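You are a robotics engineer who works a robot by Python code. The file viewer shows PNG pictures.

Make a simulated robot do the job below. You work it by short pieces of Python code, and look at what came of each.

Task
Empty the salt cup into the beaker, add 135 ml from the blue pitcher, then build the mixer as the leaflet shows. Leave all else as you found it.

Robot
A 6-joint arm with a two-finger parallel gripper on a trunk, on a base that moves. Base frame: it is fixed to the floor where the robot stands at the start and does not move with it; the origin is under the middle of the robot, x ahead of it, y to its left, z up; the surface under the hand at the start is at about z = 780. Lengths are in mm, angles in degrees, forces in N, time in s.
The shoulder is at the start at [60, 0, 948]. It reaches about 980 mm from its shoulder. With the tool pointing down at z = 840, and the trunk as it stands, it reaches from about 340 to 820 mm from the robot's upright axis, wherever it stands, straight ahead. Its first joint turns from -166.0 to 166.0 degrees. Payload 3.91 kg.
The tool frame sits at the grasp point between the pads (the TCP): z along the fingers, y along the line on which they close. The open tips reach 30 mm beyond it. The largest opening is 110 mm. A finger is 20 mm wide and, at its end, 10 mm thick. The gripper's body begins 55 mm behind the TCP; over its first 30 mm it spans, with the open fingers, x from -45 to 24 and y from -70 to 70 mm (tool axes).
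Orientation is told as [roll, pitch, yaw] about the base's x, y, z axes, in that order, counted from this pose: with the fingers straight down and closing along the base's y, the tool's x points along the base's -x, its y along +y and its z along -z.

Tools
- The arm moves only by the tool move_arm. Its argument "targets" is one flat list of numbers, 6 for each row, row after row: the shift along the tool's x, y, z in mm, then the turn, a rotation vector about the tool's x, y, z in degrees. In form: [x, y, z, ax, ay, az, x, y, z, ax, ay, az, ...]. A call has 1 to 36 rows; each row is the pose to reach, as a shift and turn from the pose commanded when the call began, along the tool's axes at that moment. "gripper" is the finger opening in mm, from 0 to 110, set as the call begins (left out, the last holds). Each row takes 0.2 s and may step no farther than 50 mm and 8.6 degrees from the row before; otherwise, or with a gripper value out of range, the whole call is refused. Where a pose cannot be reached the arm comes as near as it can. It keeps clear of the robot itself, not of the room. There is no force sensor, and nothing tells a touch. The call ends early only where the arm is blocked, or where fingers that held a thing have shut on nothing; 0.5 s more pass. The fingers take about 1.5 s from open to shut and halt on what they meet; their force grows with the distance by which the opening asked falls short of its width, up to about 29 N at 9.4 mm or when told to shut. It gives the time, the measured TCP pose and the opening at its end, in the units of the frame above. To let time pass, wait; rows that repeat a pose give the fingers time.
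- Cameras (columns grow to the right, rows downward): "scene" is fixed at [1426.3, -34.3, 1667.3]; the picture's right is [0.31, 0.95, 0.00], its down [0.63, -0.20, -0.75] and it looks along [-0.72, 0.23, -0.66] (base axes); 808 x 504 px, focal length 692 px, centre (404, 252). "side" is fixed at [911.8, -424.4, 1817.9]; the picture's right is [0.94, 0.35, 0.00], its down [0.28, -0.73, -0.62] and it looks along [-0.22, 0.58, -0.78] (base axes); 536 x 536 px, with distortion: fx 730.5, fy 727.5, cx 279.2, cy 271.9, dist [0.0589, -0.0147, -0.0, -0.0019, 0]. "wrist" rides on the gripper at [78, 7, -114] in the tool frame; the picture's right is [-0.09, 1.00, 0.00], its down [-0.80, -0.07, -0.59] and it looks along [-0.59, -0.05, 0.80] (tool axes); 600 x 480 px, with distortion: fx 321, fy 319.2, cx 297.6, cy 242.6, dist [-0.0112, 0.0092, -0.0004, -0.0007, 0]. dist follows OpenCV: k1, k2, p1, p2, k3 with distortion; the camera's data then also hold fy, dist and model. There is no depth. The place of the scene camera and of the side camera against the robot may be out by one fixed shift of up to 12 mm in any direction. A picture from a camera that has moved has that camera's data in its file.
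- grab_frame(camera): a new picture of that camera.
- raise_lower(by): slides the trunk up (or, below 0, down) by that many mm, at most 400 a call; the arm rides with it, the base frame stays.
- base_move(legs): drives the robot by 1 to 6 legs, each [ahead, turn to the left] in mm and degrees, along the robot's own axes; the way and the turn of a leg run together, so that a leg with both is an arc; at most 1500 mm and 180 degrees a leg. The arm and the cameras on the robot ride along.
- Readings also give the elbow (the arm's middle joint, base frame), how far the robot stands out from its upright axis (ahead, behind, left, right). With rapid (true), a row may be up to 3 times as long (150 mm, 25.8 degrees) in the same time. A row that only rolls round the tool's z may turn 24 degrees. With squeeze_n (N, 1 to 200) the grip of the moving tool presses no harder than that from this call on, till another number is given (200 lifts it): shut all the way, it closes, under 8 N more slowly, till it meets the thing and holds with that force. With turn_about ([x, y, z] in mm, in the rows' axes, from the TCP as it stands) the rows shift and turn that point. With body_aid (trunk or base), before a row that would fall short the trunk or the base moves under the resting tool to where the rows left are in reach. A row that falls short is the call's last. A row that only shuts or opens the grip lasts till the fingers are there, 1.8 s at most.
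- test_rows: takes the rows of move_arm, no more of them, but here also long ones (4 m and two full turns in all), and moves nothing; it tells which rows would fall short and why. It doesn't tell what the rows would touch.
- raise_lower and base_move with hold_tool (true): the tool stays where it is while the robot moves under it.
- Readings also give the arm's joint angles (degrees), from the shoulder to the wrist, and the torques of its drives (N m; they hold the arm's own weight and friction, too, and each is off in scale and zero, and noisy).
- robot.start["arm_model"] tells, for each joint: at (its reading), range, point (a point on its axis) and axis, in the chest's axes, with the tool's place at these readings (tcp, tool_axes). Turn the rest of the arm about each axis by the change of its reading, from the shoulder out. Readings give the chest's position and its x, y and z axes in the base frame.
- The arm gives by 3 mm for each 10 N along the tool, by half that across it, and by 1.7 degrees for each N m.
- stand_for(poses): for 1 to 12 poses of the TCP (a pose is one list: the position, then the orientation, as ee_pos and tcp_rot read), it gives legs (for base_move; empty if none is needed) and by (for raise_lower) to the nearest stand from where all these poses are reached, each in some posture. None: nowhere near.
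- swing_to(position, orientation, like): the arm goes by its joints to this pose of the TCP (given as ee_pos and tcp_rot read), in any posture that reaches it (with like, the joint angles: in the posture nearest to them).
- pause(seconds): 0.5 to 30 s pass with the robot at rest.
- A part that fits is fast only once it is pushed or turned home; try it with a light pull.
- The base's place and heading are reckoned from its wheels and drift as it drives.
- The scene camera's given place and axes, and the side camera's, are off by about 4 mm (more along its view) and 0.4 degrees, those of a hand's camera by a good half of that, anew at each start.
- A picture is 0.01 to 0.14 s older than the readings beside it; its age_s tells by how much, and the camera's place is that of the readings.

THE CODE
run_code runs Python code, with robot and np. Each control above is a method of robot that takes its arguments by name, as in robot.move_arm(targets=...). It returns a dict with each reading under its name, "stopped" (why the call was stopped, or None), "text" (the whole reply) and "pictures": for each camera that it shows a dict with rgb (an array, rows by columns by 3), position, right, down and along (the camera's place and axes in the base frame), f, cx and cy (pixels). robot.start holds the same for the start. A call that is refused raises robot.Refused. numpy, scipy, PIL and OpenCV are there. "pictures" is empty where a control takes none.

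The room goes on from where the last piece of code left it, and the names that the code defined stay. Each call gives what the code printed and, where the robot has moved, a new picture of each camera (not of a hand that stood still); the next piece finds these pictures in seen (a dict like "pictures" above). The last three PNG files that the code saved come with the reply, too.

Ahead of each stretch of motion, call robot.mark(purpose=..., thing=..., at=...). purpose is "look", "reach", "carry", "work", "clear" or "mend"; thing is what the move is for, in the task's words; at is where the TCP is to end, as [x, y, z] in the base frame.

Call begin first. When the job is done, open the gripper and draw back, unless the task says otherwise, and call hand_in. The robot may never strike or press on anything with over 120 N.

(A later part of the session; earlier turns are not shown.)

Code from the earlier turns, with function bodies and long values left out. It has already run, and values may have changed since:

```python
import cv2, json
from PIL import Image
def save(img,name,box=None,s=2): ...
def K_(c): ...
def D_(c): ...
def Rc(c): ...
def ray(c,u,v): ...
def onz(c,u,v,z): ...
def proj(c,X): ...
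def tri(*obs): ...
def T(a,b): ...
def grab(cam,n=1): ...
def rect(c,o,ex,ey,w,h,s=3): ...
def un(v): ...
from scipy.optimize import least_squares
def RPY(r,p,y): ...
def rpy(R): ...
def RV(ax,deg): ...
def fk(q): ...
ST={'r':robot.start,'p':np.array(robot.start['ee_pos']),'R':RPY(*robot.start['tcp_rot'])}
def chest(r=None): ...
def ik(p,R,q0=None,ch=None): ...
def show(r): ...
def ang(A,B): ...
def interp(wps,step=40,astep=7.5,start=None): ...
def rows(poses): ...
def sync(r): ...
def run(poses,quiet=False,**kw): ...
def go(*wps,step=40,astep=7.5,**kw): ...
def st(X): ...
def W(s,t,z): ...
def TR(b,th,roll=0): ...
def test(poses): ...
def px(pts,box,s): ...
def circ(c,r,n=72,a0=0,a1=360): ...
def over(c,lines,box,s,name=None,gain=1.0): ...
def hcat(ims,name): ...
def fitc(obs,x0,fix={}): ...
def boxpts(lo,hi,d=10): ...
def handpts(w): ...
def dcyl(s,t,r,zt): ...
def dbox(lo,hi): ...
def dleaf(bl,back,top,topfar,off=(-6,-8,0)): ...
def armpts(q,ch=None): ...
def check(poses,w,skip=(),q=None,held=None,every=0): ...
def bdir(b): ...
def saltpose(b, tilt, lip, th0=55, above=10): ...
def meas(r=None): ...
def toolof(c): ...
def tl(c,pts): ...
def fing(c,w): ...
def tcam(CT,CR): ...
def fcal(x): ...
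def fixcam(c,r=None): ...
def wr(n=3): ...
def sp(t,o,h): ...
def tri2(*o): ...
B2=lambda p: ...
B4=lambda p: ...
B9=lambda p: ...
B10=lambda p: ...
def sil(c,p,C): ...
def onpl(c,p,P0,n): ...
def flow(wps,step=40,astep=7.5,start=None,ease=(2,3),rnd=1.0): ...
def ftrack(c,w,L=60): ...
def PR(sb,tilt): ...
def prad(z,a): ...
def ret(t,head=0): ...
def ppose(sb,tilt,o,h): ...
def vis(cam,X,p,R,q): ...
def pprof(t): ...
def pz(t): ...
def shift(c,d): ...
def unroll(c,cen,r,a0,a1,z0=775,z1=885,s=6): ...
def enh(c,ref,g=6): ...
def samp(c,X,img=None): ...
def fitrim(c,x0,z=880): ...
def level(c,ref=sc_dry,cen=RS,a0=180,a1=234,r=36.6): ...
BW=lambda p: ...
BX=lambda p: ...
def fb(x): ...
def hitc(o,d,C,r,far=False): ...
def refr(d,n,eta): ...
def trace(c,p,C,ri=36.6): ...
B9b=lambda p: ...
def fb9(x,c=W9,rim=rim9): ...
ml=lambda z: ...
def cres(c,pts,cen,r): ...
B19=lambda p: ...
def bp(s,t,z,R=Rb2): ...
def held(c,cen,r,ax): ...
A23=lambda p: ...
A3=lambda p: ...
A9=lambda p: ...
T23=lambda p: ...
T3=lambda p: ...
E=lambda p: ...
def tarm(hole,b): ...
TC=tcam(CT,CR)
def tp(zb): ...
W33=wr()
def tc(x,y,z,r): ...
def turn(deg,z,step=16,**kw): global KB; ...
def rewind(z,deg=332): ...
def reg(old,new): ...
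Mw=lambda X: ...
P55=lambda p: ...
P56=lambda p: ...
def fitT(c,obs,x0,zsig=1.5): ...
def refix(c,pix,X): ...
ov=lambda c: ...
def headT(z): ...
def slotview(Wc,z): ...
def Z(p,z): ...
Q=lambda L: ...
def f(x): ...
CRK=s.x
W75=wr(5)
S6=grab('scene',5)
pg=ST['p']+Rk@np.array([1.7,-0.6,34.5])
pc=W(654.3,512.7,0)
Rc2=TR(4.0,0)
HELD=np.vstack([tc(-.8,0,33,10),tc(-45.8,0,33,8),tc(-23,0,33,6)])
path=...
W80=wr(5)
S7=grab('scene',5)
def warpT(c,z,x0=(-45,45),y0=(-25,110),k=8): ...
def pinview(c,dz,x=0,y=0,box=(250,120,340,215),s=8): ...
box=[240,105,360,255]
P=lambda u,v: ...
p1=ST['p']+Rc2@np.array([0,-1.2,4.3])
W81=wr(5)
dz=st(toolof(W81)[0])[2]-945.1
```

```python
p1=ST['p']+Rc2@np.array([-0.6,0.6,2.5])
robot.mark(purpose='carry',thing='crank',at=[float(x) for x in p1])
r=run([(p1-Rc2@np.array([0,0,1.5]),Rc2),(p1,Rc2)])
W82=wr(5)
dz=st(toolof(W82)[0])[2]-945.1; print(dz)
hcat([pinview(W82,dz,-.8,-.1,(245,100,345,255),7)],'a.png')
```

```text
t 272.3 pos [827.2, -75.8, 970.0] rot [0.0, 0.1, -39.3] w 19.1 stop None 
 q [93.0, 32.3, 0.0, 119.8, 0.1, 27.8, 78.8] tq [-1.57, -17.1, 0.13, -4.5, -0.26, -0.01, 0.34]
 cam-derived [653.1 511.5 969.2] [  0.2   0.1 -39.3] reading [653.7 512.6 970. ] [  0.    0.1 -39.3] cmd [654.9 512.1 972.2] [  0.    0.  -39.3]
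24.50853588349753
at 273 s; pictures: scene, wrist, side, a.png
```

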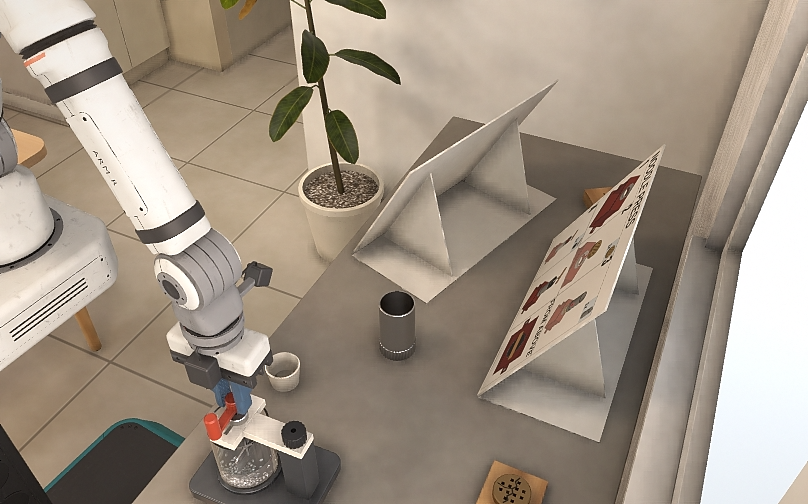

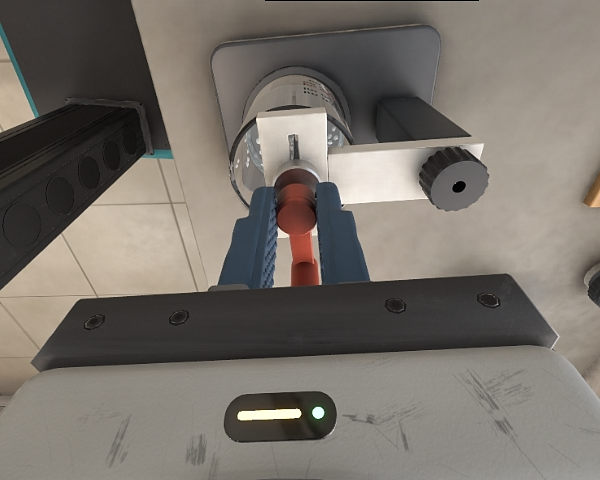

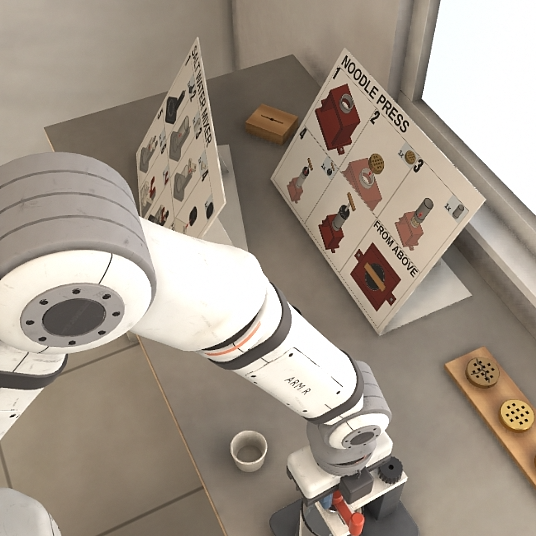

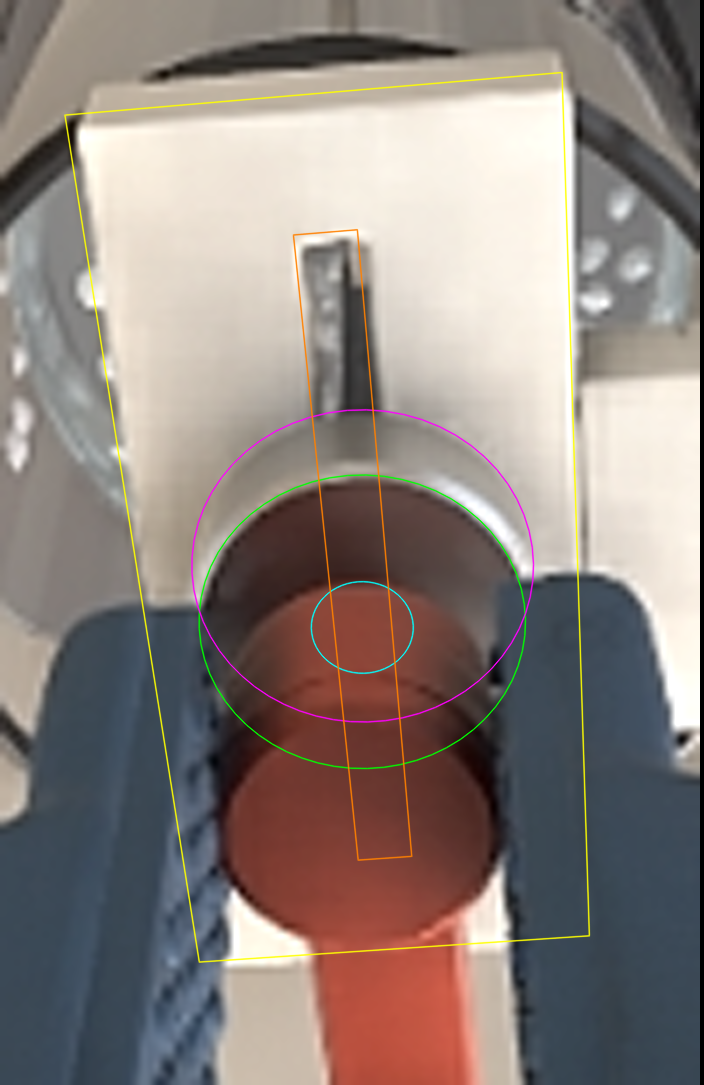

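```python
pc=ST['p'].copy()
robot.mark(purpose='work',thing='crank',at=[float(x) for x in Z(pc,959)])
r=run(flow([(Z(pc,961),Rc2,3)],ease=(0,1)))
W83=wr(5); S8=grab('scene',5)
dz=st(toolof(W83)[0])[2]-945.1; print(dz)
hcat([pinview(W83,dz,-.8,-.1,(245,100,345,255),6),over(S8,[],[195,370,275,460],9)],'a.png')
```

```text
t 273.7 pos [827.2, -75.8, 961.0] rot [0.0, 0.1, -39.3] w 19.1 stop None 
 q [93.1, 33.6, 0.0, 119.8, 0.0, 26.5, 78.8] tq [-1.93, -17.1, 0.7, -4.15, -0.15, 0.0, 0.25]
 cam-derived [653.7 510.9 959.3] [  0.1   0.  -39.4] reading [653.7 512.6 961. ] [  0.    0.1 -39.3] cmd [654.9 512.1 961. ] [  0.    0.  -39.3]
15.032689984808371
at 274 s; pictures: scene, wrist, side, a.png
```

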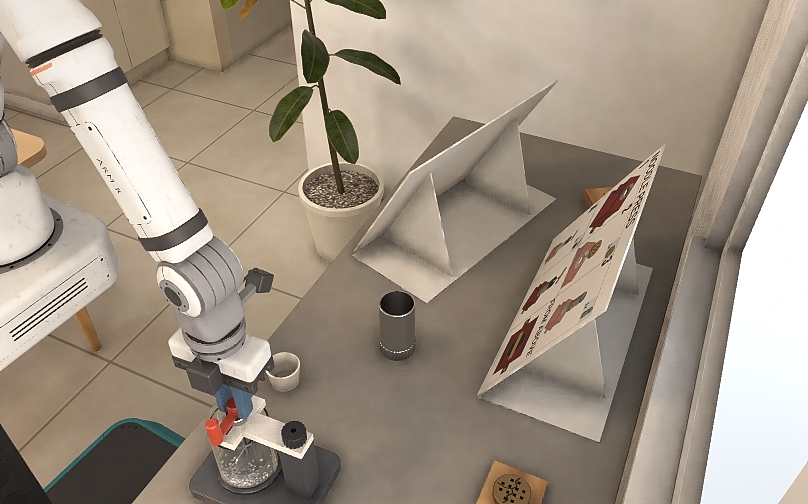

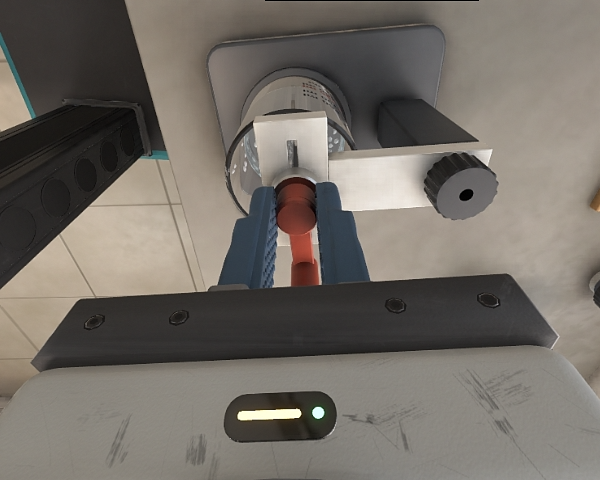

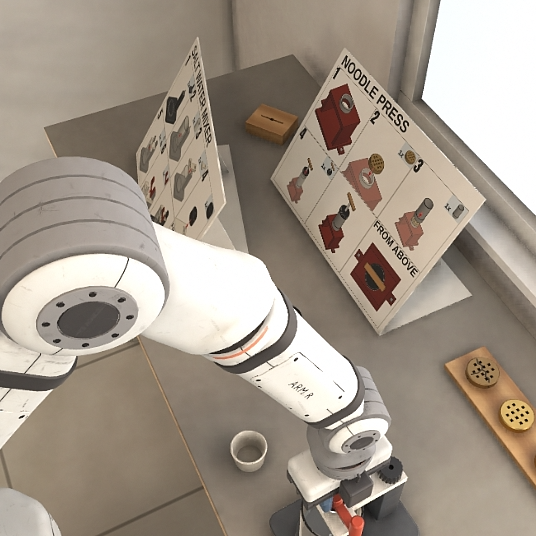

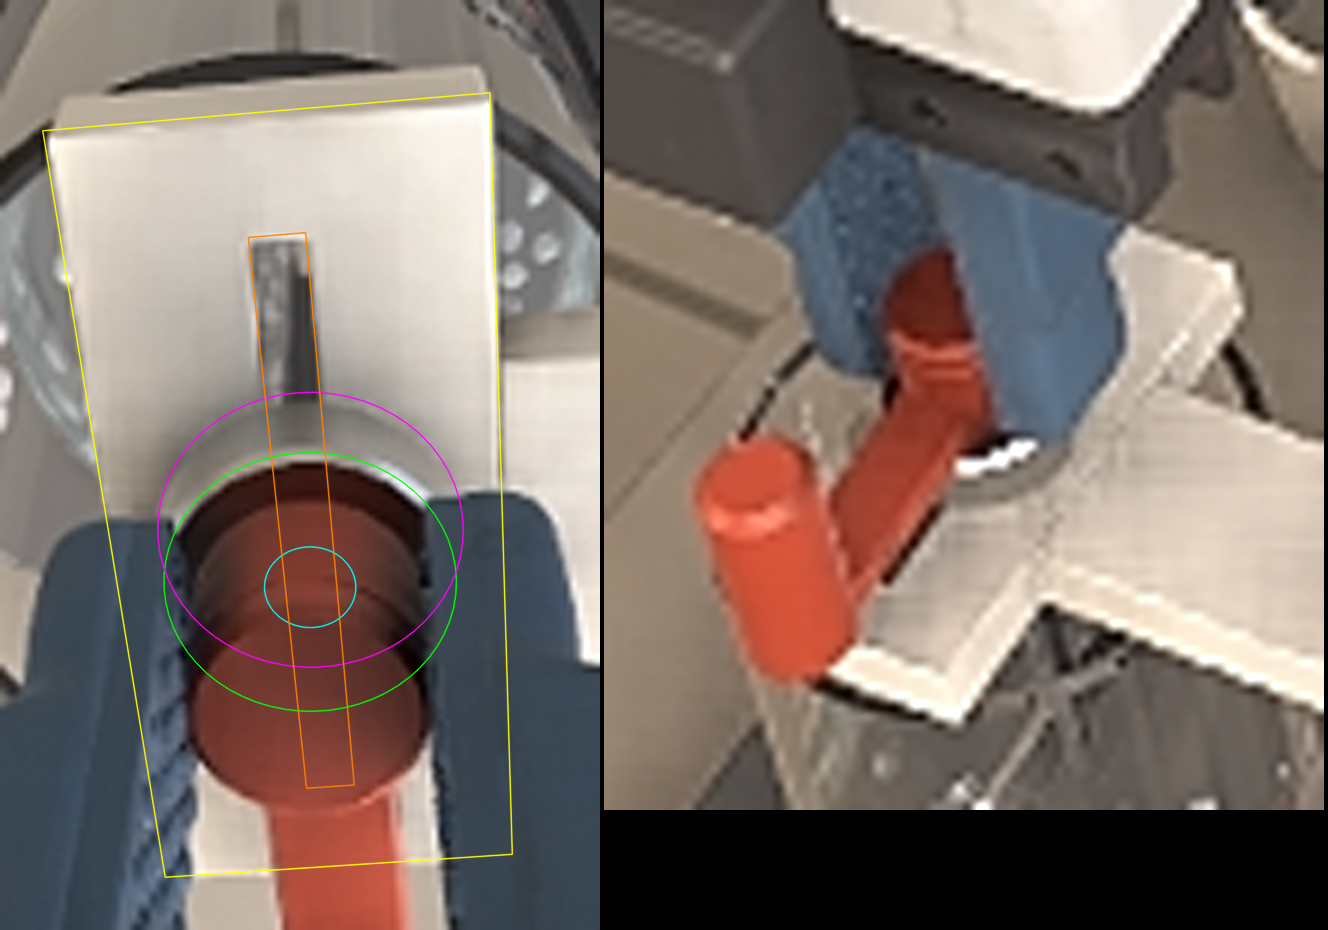

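```python
robot.mark(purpose='work',thing='crank',at=[float(x) for x in Z(pc,957)])
r=run(flow([(Z(pc,948.5),Rc2,3)],ease=(0,1)))
W84=wr(5); S9=grab('scene',5)
dz=st(toolof(W84)[0])[2]-945.1; print(dz)
hcat([over(W84,[tl(W84,tc(-.8,0,16,10))],[245,100,345,255],6,gain=1.2),over(S9,[],[195,370,275,460],9)],'a.png')
```

```text
t 275.3 pos [827.7, -76.5, 956.5] rot [0.4, 0.0, -39.2] w 19.6 stop None 
 q [93.1, 34.1, 0.0, 119.8, 0.1, 25.8, 78.6] tq [-1.06, -7.33, 0.63, 0.23, -0.38, 0.14, 0.21]
 cam-derived [655.  511.4 956.4] [  0.5  -0.  -39.3] reading [654.5 512.4 956.5] [  0.4   0.  -39.2] cmd [654.9 512.1 948.5] [  0.    0.  -39.3]
11.343820069959406
at 276 s; pictures: scene, wrist, side, a.png
```

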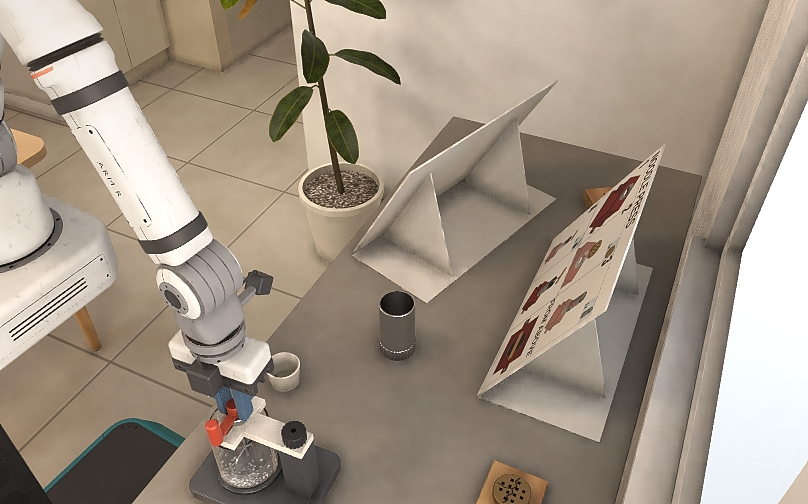

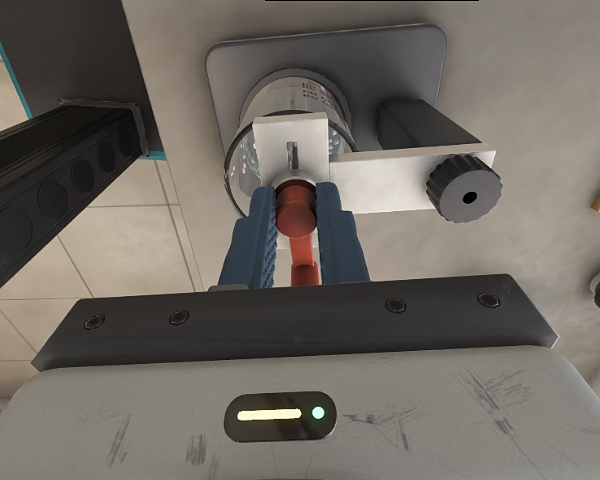

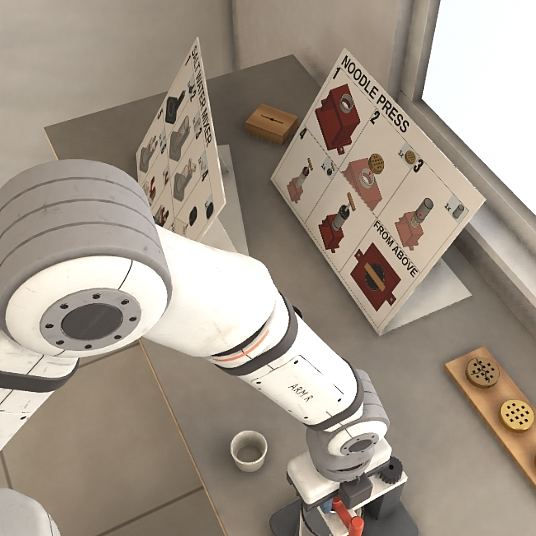

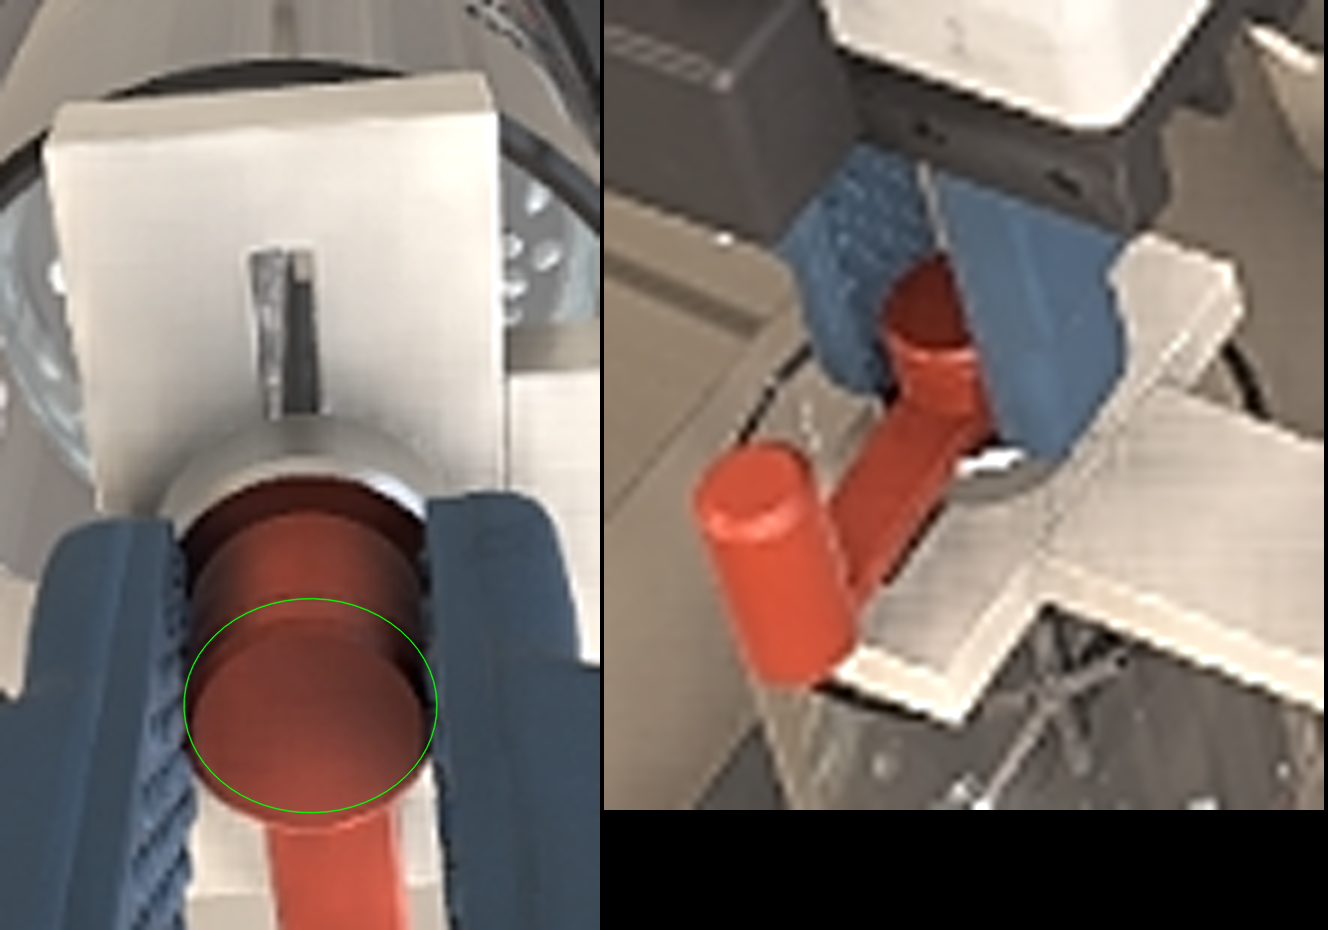

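```python
seam=Q([(1560,78),(1580,84),(1622,105),(1650,135),(1672,165),(1690,212),(1693,228)])
s=least_squares(lambda x:cres(W33,seam,W(CRK[0],CRK[1],x[0]),CRK[3]),[793]); print('seam',s.x,s.fun)
flat=Q([(1530,102),(1600,125),(1650,185),(1667,255),(1645,320),(1580,346),(1428,200),(1455,128)])
s=least_squares(lambda x:cres(W33,flat,W(CRK[0],CRK[1],x[0]),x[1]),[798,9]); print('top',s.x,s.fun)
bx=[268,160,326,245]
hcat([over(W83,[],bx,11,gain=1.6),over(W84,[],bx,11,gain=1.6),over(W75,[],bx,11,gain=1.2)],'a.png')
hcat([over(S6,[],[200,390,255,452],11),over(S8,[],[200,390,255,452],11),over(S9,[],[200,390,255,452],11)],'b.png')
for n,c in (('83',W83),('84',W84)):
    print(n); print(np.c_[np.arange(165,192),c['rgb'][165:192,294:298].mean(1).round()].astype(int).tolist())
```

```text
seam [794.1] [ 0.3  0.2  0.4 -0.3 -0.2 -0.2 -0.2]
top [797.8   8.8] [ 0.   0.5 -0.2 -0.4 -0.  -0.6  0.4  0.2]
83
[[165, 50, 49, 48], [166, 52, 50, 48], [167, 76, 73, 70], [168, 84, 80, 75], [169, 86, 82, 76], [170, 88, 84, 78], [171, 91, 86, 80], [172, 93, 89, 82], [173, 93, 88, 82], [174, 116, 112, 105], [175, 144, 138, 130], [176, 158, 146, 139], [177, 37, 16, 12], [178, 50, 23, 18], [179, 51, 22, 18], [180, 50, 21, 17], [181, 49, 20, 15], [182, 48, 16, 11], [183, 70, 31, 25], [184, 98, 52, 43], [185, 100, 48, 38], [186, 102, 48, 39], [187, 102, 48, 38], [188, 104, 50, 40], [189, 105, 50, 40], [190, 106, 50, 40], [191, 107, 50, 40]]
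84
[[165, 51, 50, 49], [166, 48, 48, 47], [167, 47, 46, 45], [168, 45, 43, 42], [169, 82, 79, 75], [170, 81, 78, 73], [171, 83, 79, 74], [172, 84, 81, 75], [173, 88, 84, 79], [174, 90, 86, 80], [175, 87, 82, 76], [176, 126, 121, 114], [177, 144, 136, 129], [178, 143, 132, 125], [179, 78, 58, 52], [180, 43, 16, 12], [181, 52, 22, 18], [182, 52, 23, 18], [183, 52, 23, 18], [184, 52, 19, 14], [185, 76, 34, 28], [186, 98, 48, 40], [187, 98, 45, 36], [188, 100, 46, 36], [189, 102, 47, 37], [190, 104, 49, 38], [191, 107, 50, 40]]
at 276 s; pictures: a.png, b.png
```

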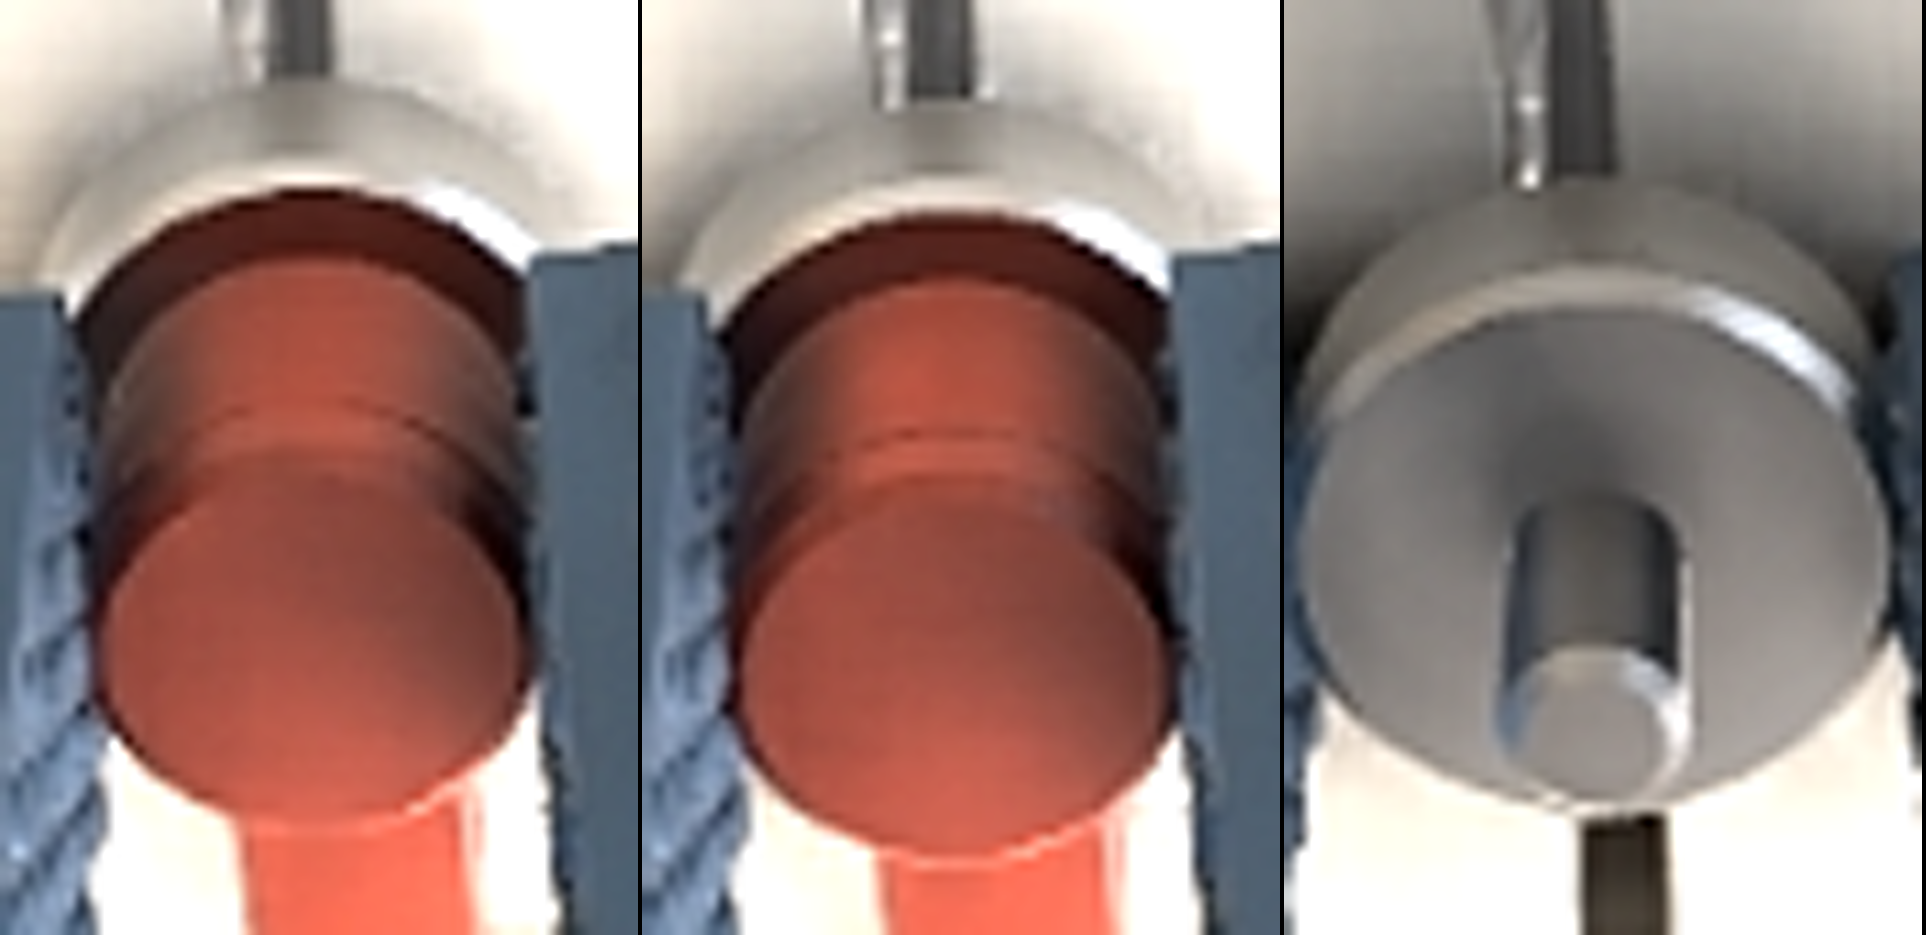

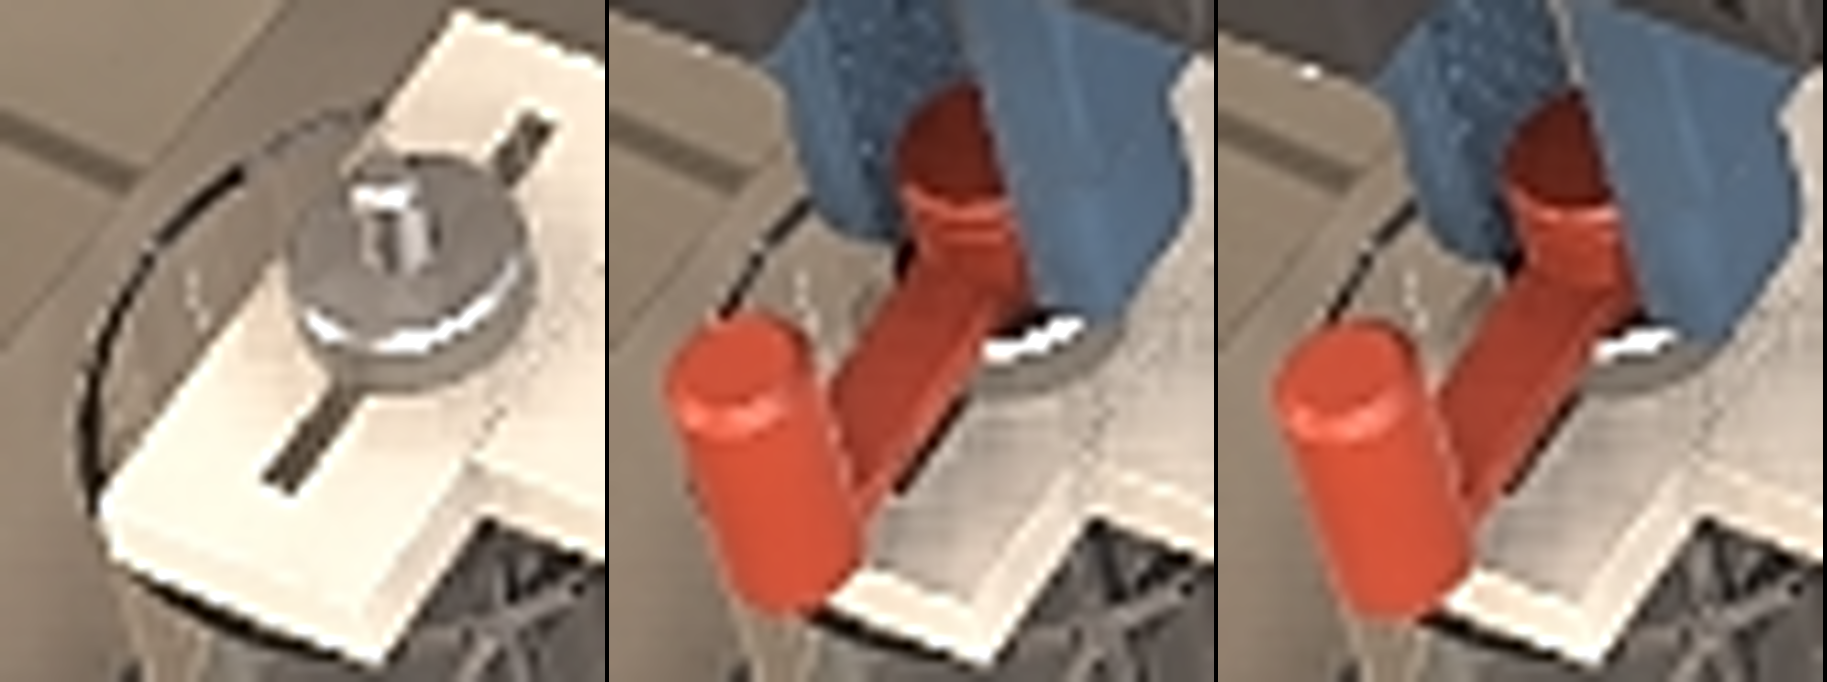

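```python
from scipy.optimize import brentq
for nm,zc,v1,v2 in (('83',36.2,176.55,183.05),('84',32.5,178.8,185.0)):
    xc=onz(TC,295.5,v1,zc)[0]; xh=onz(TC,295.8,v2,zc)[0]
    print(nm,xc,xh,xc-xh,[round(zc-brentq(lambda z:onz(TC,295.8,v2,z)[0]-(xc-dr),10,60),2) for dr in (2.8,3.0,3.2)])
# collar radii from W75
c=W75; print(np.c_[np.arange(174,238),c['rgb'][174:238,295:299].mean((1,2)).round()].astype(int).tolist())
for v in (176.0,184.2,187.5,204.5,218.2,220.6,232.8,233.6): print(v,[onz(TC,296,v,z)[0].round(2) for z in (7.2,8,21.2,22.4,31.2)])
```

```text
83 11.12573749928778 7.529495584216889 3.596241915070891 [1.65, 1.23, 0.82]
84 11.625033863295172 8.250602172520942 3.37443169077423 [1.17, 0.76, 0.36]
[[174, 52], [175, 50], [176, 70], [177, 77], [178, 77], [179, 79], [180, 81], [181, 84], [182, 84], [183, 82], [184, 112], [185, 132], [186, 132], [187, 116], [188, 88], [189, 90], [190, 89], [191, 89], [192, 88], [193, 87], [194, 86], [195, 85], [196, 82], [197, 78], [198, 75], [199, 72], [200, 70], [201, 67], [202, 66], [203, 66], [204, 61], [205, 54], [206, 57], [207, 59], [208, 60], [209, 64], [210, 66], [211, 67], [212, 69], [213, 71], [214, 71], [215, 72], [216, 72], [217, 70], [218, 81], [219, 126], [220, 125], [221, 125], [222, 119], [223, 119], [224, 120], [225, 120], [226, 121], [227, 123], [228, 124], [229, 125], [230, 124], [231, 122], [232, 119], [233, 174], [234, 90], [235, 31], [236, 38], [237, 39]]
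176.0 [np.float64(24.67), np.float64(24.3), np.float64(18.26), np.float64(17.71), np.float64(13.69)]
184.2 [np.float64(21.01), np.float64(20.62), np.float64(14.19), np.float64(13.6), np.float64(9.31)]
187.5 [np.float64(19.51), np.float64(19.11), np.float64(12.51), np.float64(11.91), np.float64(7.51)]
204.5 [np.float64(11.43), np.float64(10.98), np.float64(3.5), np.float64(2.82), np.float64(-2.17)]
218.2 [np.float64(4.49), np.float64(3.99), np.float64(-4.25), np.float64(-5.0), np.float64(-10.5)]
220.6 [np.float64(3.23), np.float64(2.72), np.float64(-5.66), np.float64(-6.42), np.float64(-12.01)]
232.8 [np.float64(-3.39), np.float64(-3.94), np.float64(-13.04), np.float64(-13.87), np.float64(-19.94)]
233.6 [np.float64(-3.84), np.float64(-4.39), np.float64(-13.54), np.float64(-14.37), np.float64(-20.47)]
at 276 s; pictures: none, as the robot has not moved
```

```python
robot.mark(purpose='work',thing='crank',at=[float(x) for x in Z(pc,960.5)])
r=run(flow([(Z(pc,961),Rc2,5)],ease=(0,2)))
W85=wr(5); S10=grab('scene',5)
bx=[262,135,332,245]
hcat([over(W84,[],bx,9,gain=1.4),over(W85,[],bx,9,gain=1.4)],'a.png')
hcat([over(S9,[],[200,390,255,452],11),over(S10,[],[200,390,255,452],11)],'b.png')
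print(np.c_[np.arange(165,192),W85['rgb'][165:192,294:298].mean(1).round()].astype(int).tolist())
```

```text
t 276.8 pos [827.4, -76.6, 959.2] rot [0.0, 0.0, -39.3] w 19.1 stop None 
 q [93.2, 33.7, 0.0, 119.8, 0.1, 26.4, 78.6] tq [-1.15, -17.46, 0.45, -4.71, -0.16, 0.09, 0.25]
 cam-derived [653.5 510.  959.3] [  0.   -0.  -39.2] reading [654.4 512.1 959.2] [  0.    0.  -39.3] cmd [654.9 512.1 961. ] [  0.    0.  -39.3]
[[165, 50, 48, 48], [166, 48, 47, 47], [167, 46, 46, 44], [168, 42, 40, 38], [169, 98, 94, 90], [170, 94, 90, 84], [171, 96, 91, 85], [172, 97, 92, 87], [173, 102, 96, 90], [174, 103, 98, 92], [175, 102, 97, 90], [176, 130, 124, 117], [177, 144, 136, 129], [178, 143, 132, 124], [179, 78, 58, 53], [180, 45, 18, 12], [181, 54, 24, 19], [182, 54, 24, 19], [183, 54, 24, 20], [184, 54, 20, 16], [185, 78, 37, 30], [186, 101, 51, 42], [187, 102, 48, 38], [188, 103, 48, 38], [189, 106, 49, 40], [190, 109, 52, 41], [191, 111, 52, 42]]
at 277 s; pictures: scene, wrist, side, a.png, b.png
```

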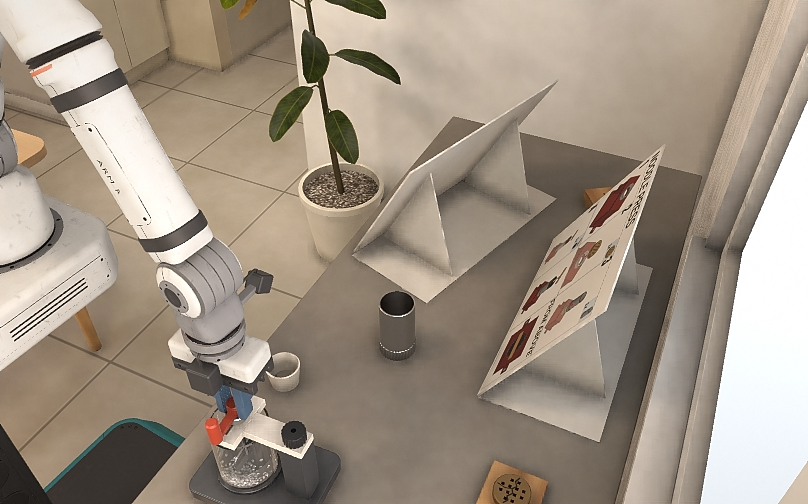

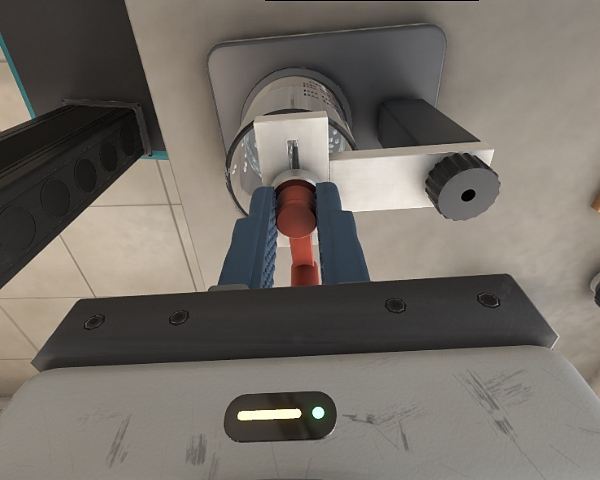

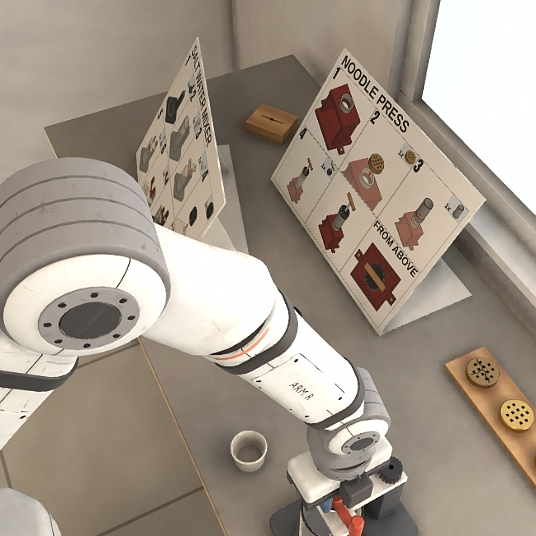

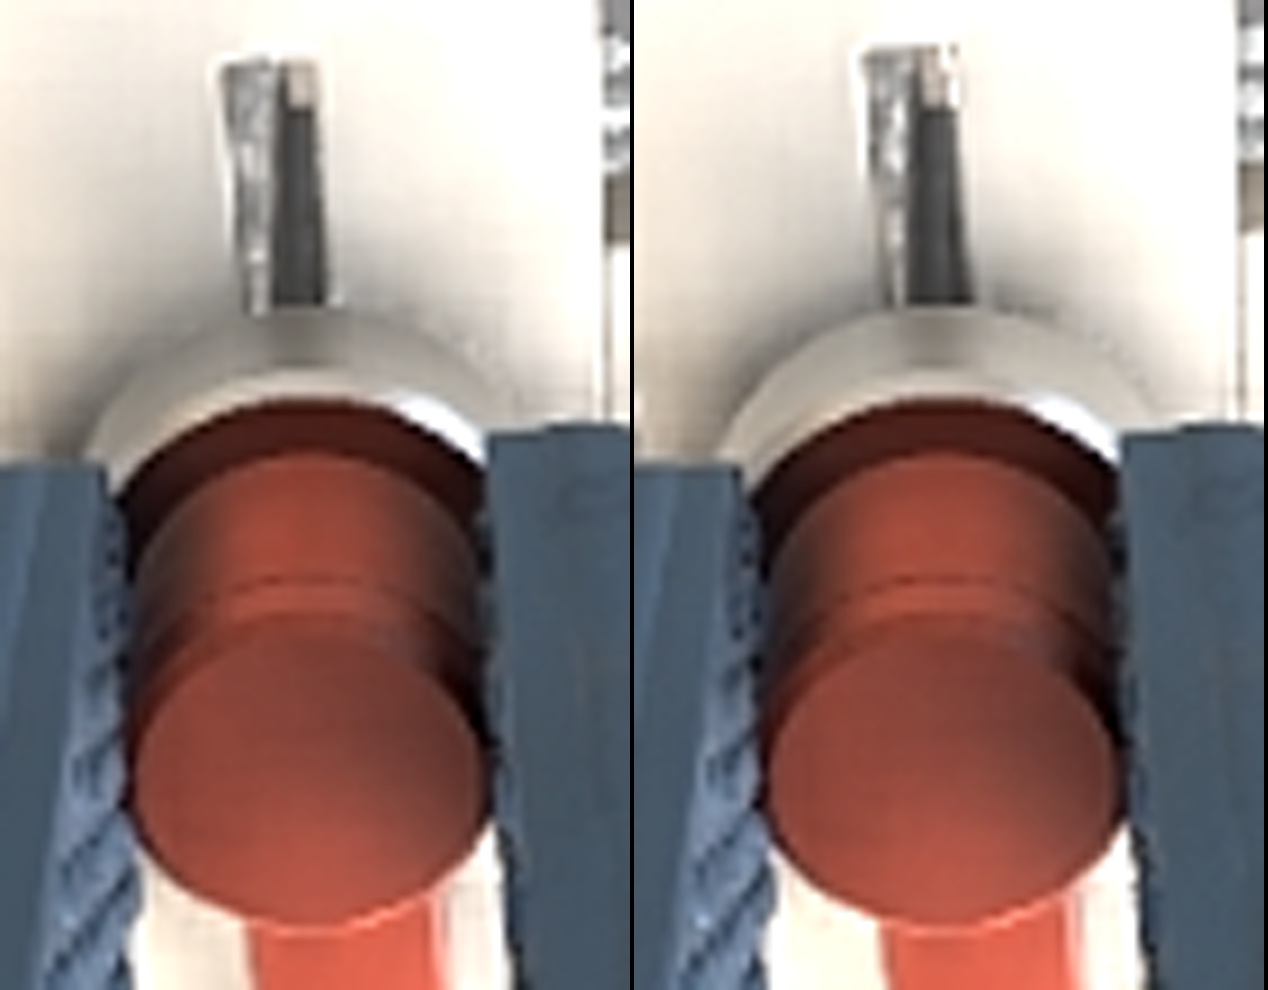

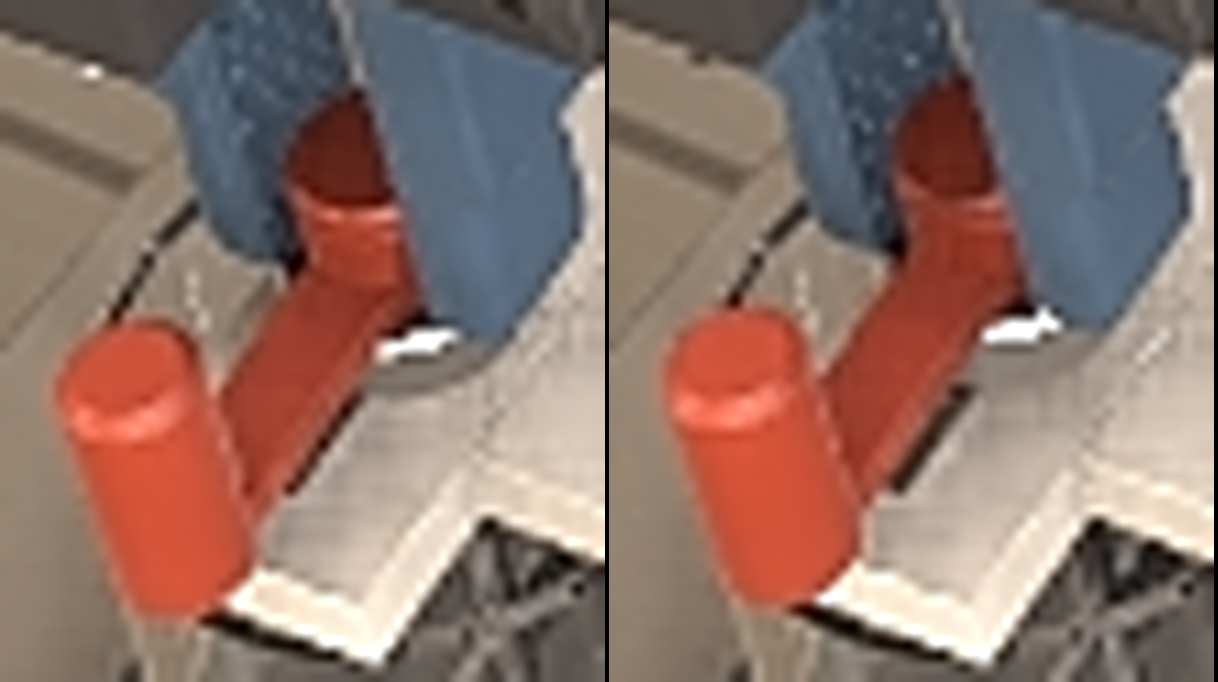

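```python
robot.mark(purpose='work',thing='crank',at=[float(x) for x in Z(pc,956.5)])
r=run([(Z(pc,956.5),Rc2),(Z(pc,953),Rc2),(Z(pc,951.5),Rc2),(Z(pc,954),Rc2),(Z(pc,956.3),Rc2)])
W86=wr(5); S11=grab('scene',5)
pe=W(640,440,1075)
robot.mark(purpose='clear',thing='crank',at=[float(x) for x in pe])
r=run([(Z(pc,957),Rc2)],gripper=44)
W87=wr(5); S12=grab('scene',5)
bx=[262,135,332,245]
hcat([over(W84,[],bx,8,gain=1.3),over(W86,[],bx,8,gain=1.3),over(W87,[],bx,8,gain=1.3)],'a.png')
hcat([over(S9,[],[200,390,255,452],11),over(S11,[],[200,390,255,452],11),over(S12,[],[200,390,255,452],11)],'b.png')
path=flow([(Z(pc,1025),Rc2,18),(pe,Rc2,25)])
check(path,44);
```

```text
t 278.4 pos [826.1, -76.7, 956.6] rot [0.0, 0.0, -39.4] w 19.1 stop None 
 q [93.1, 34.1, 0.0, 119.7, -0.1, 26.1, 78.9] tq [-1.74, -15.48, 0.74, -4.28, 0.03, -0.35, 0.22]
 cam-derived [655.  510.3 956.3] [  0.2   0.  -39.3] reading [653.5 511.2 956.6] [  0.    0.  -39.4] cmd [654.9 512.1 956.3] [  0.    0.  -39.3]
t 279.4 pos [827.3, -76.8, 955.7] rot [0.0, 0.0, -39.4] w 43.9 stop None 
 q [93.1, 34.2, 0.0, 119.8, 0.0, 26.0, 78.9] tq [-1.42, -16.92, 0.47, -4.53, -0.17, -0.07, 0.16]
 cam-derived [653.8 510.5 954.7] [  0.1   0.  -39.2] reading [654.4 511.9 955.7] [  0.    0.  -39.4] cmd [654.9 512.1 957. ] [  0.    0.  -39.3]
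n 11 ikerr 0.0 qmin [ 92.4  12.5   0.  119.3  -0.   26.8  78.8] qmax [ 93.2  33.6   0.  129.8  -0.   37.7  79.7] maxstep [0.2 3.5 0.  2.9 0.  2.2 0.2]
{('beaker', 'fing'): (30.3, 0), ('T', 'fing'): (15.3, 0), ('T2', 'fing'): (15.3, 0)}
at 280 s; pictures: scene, wrist, side, a.png, b.png
```

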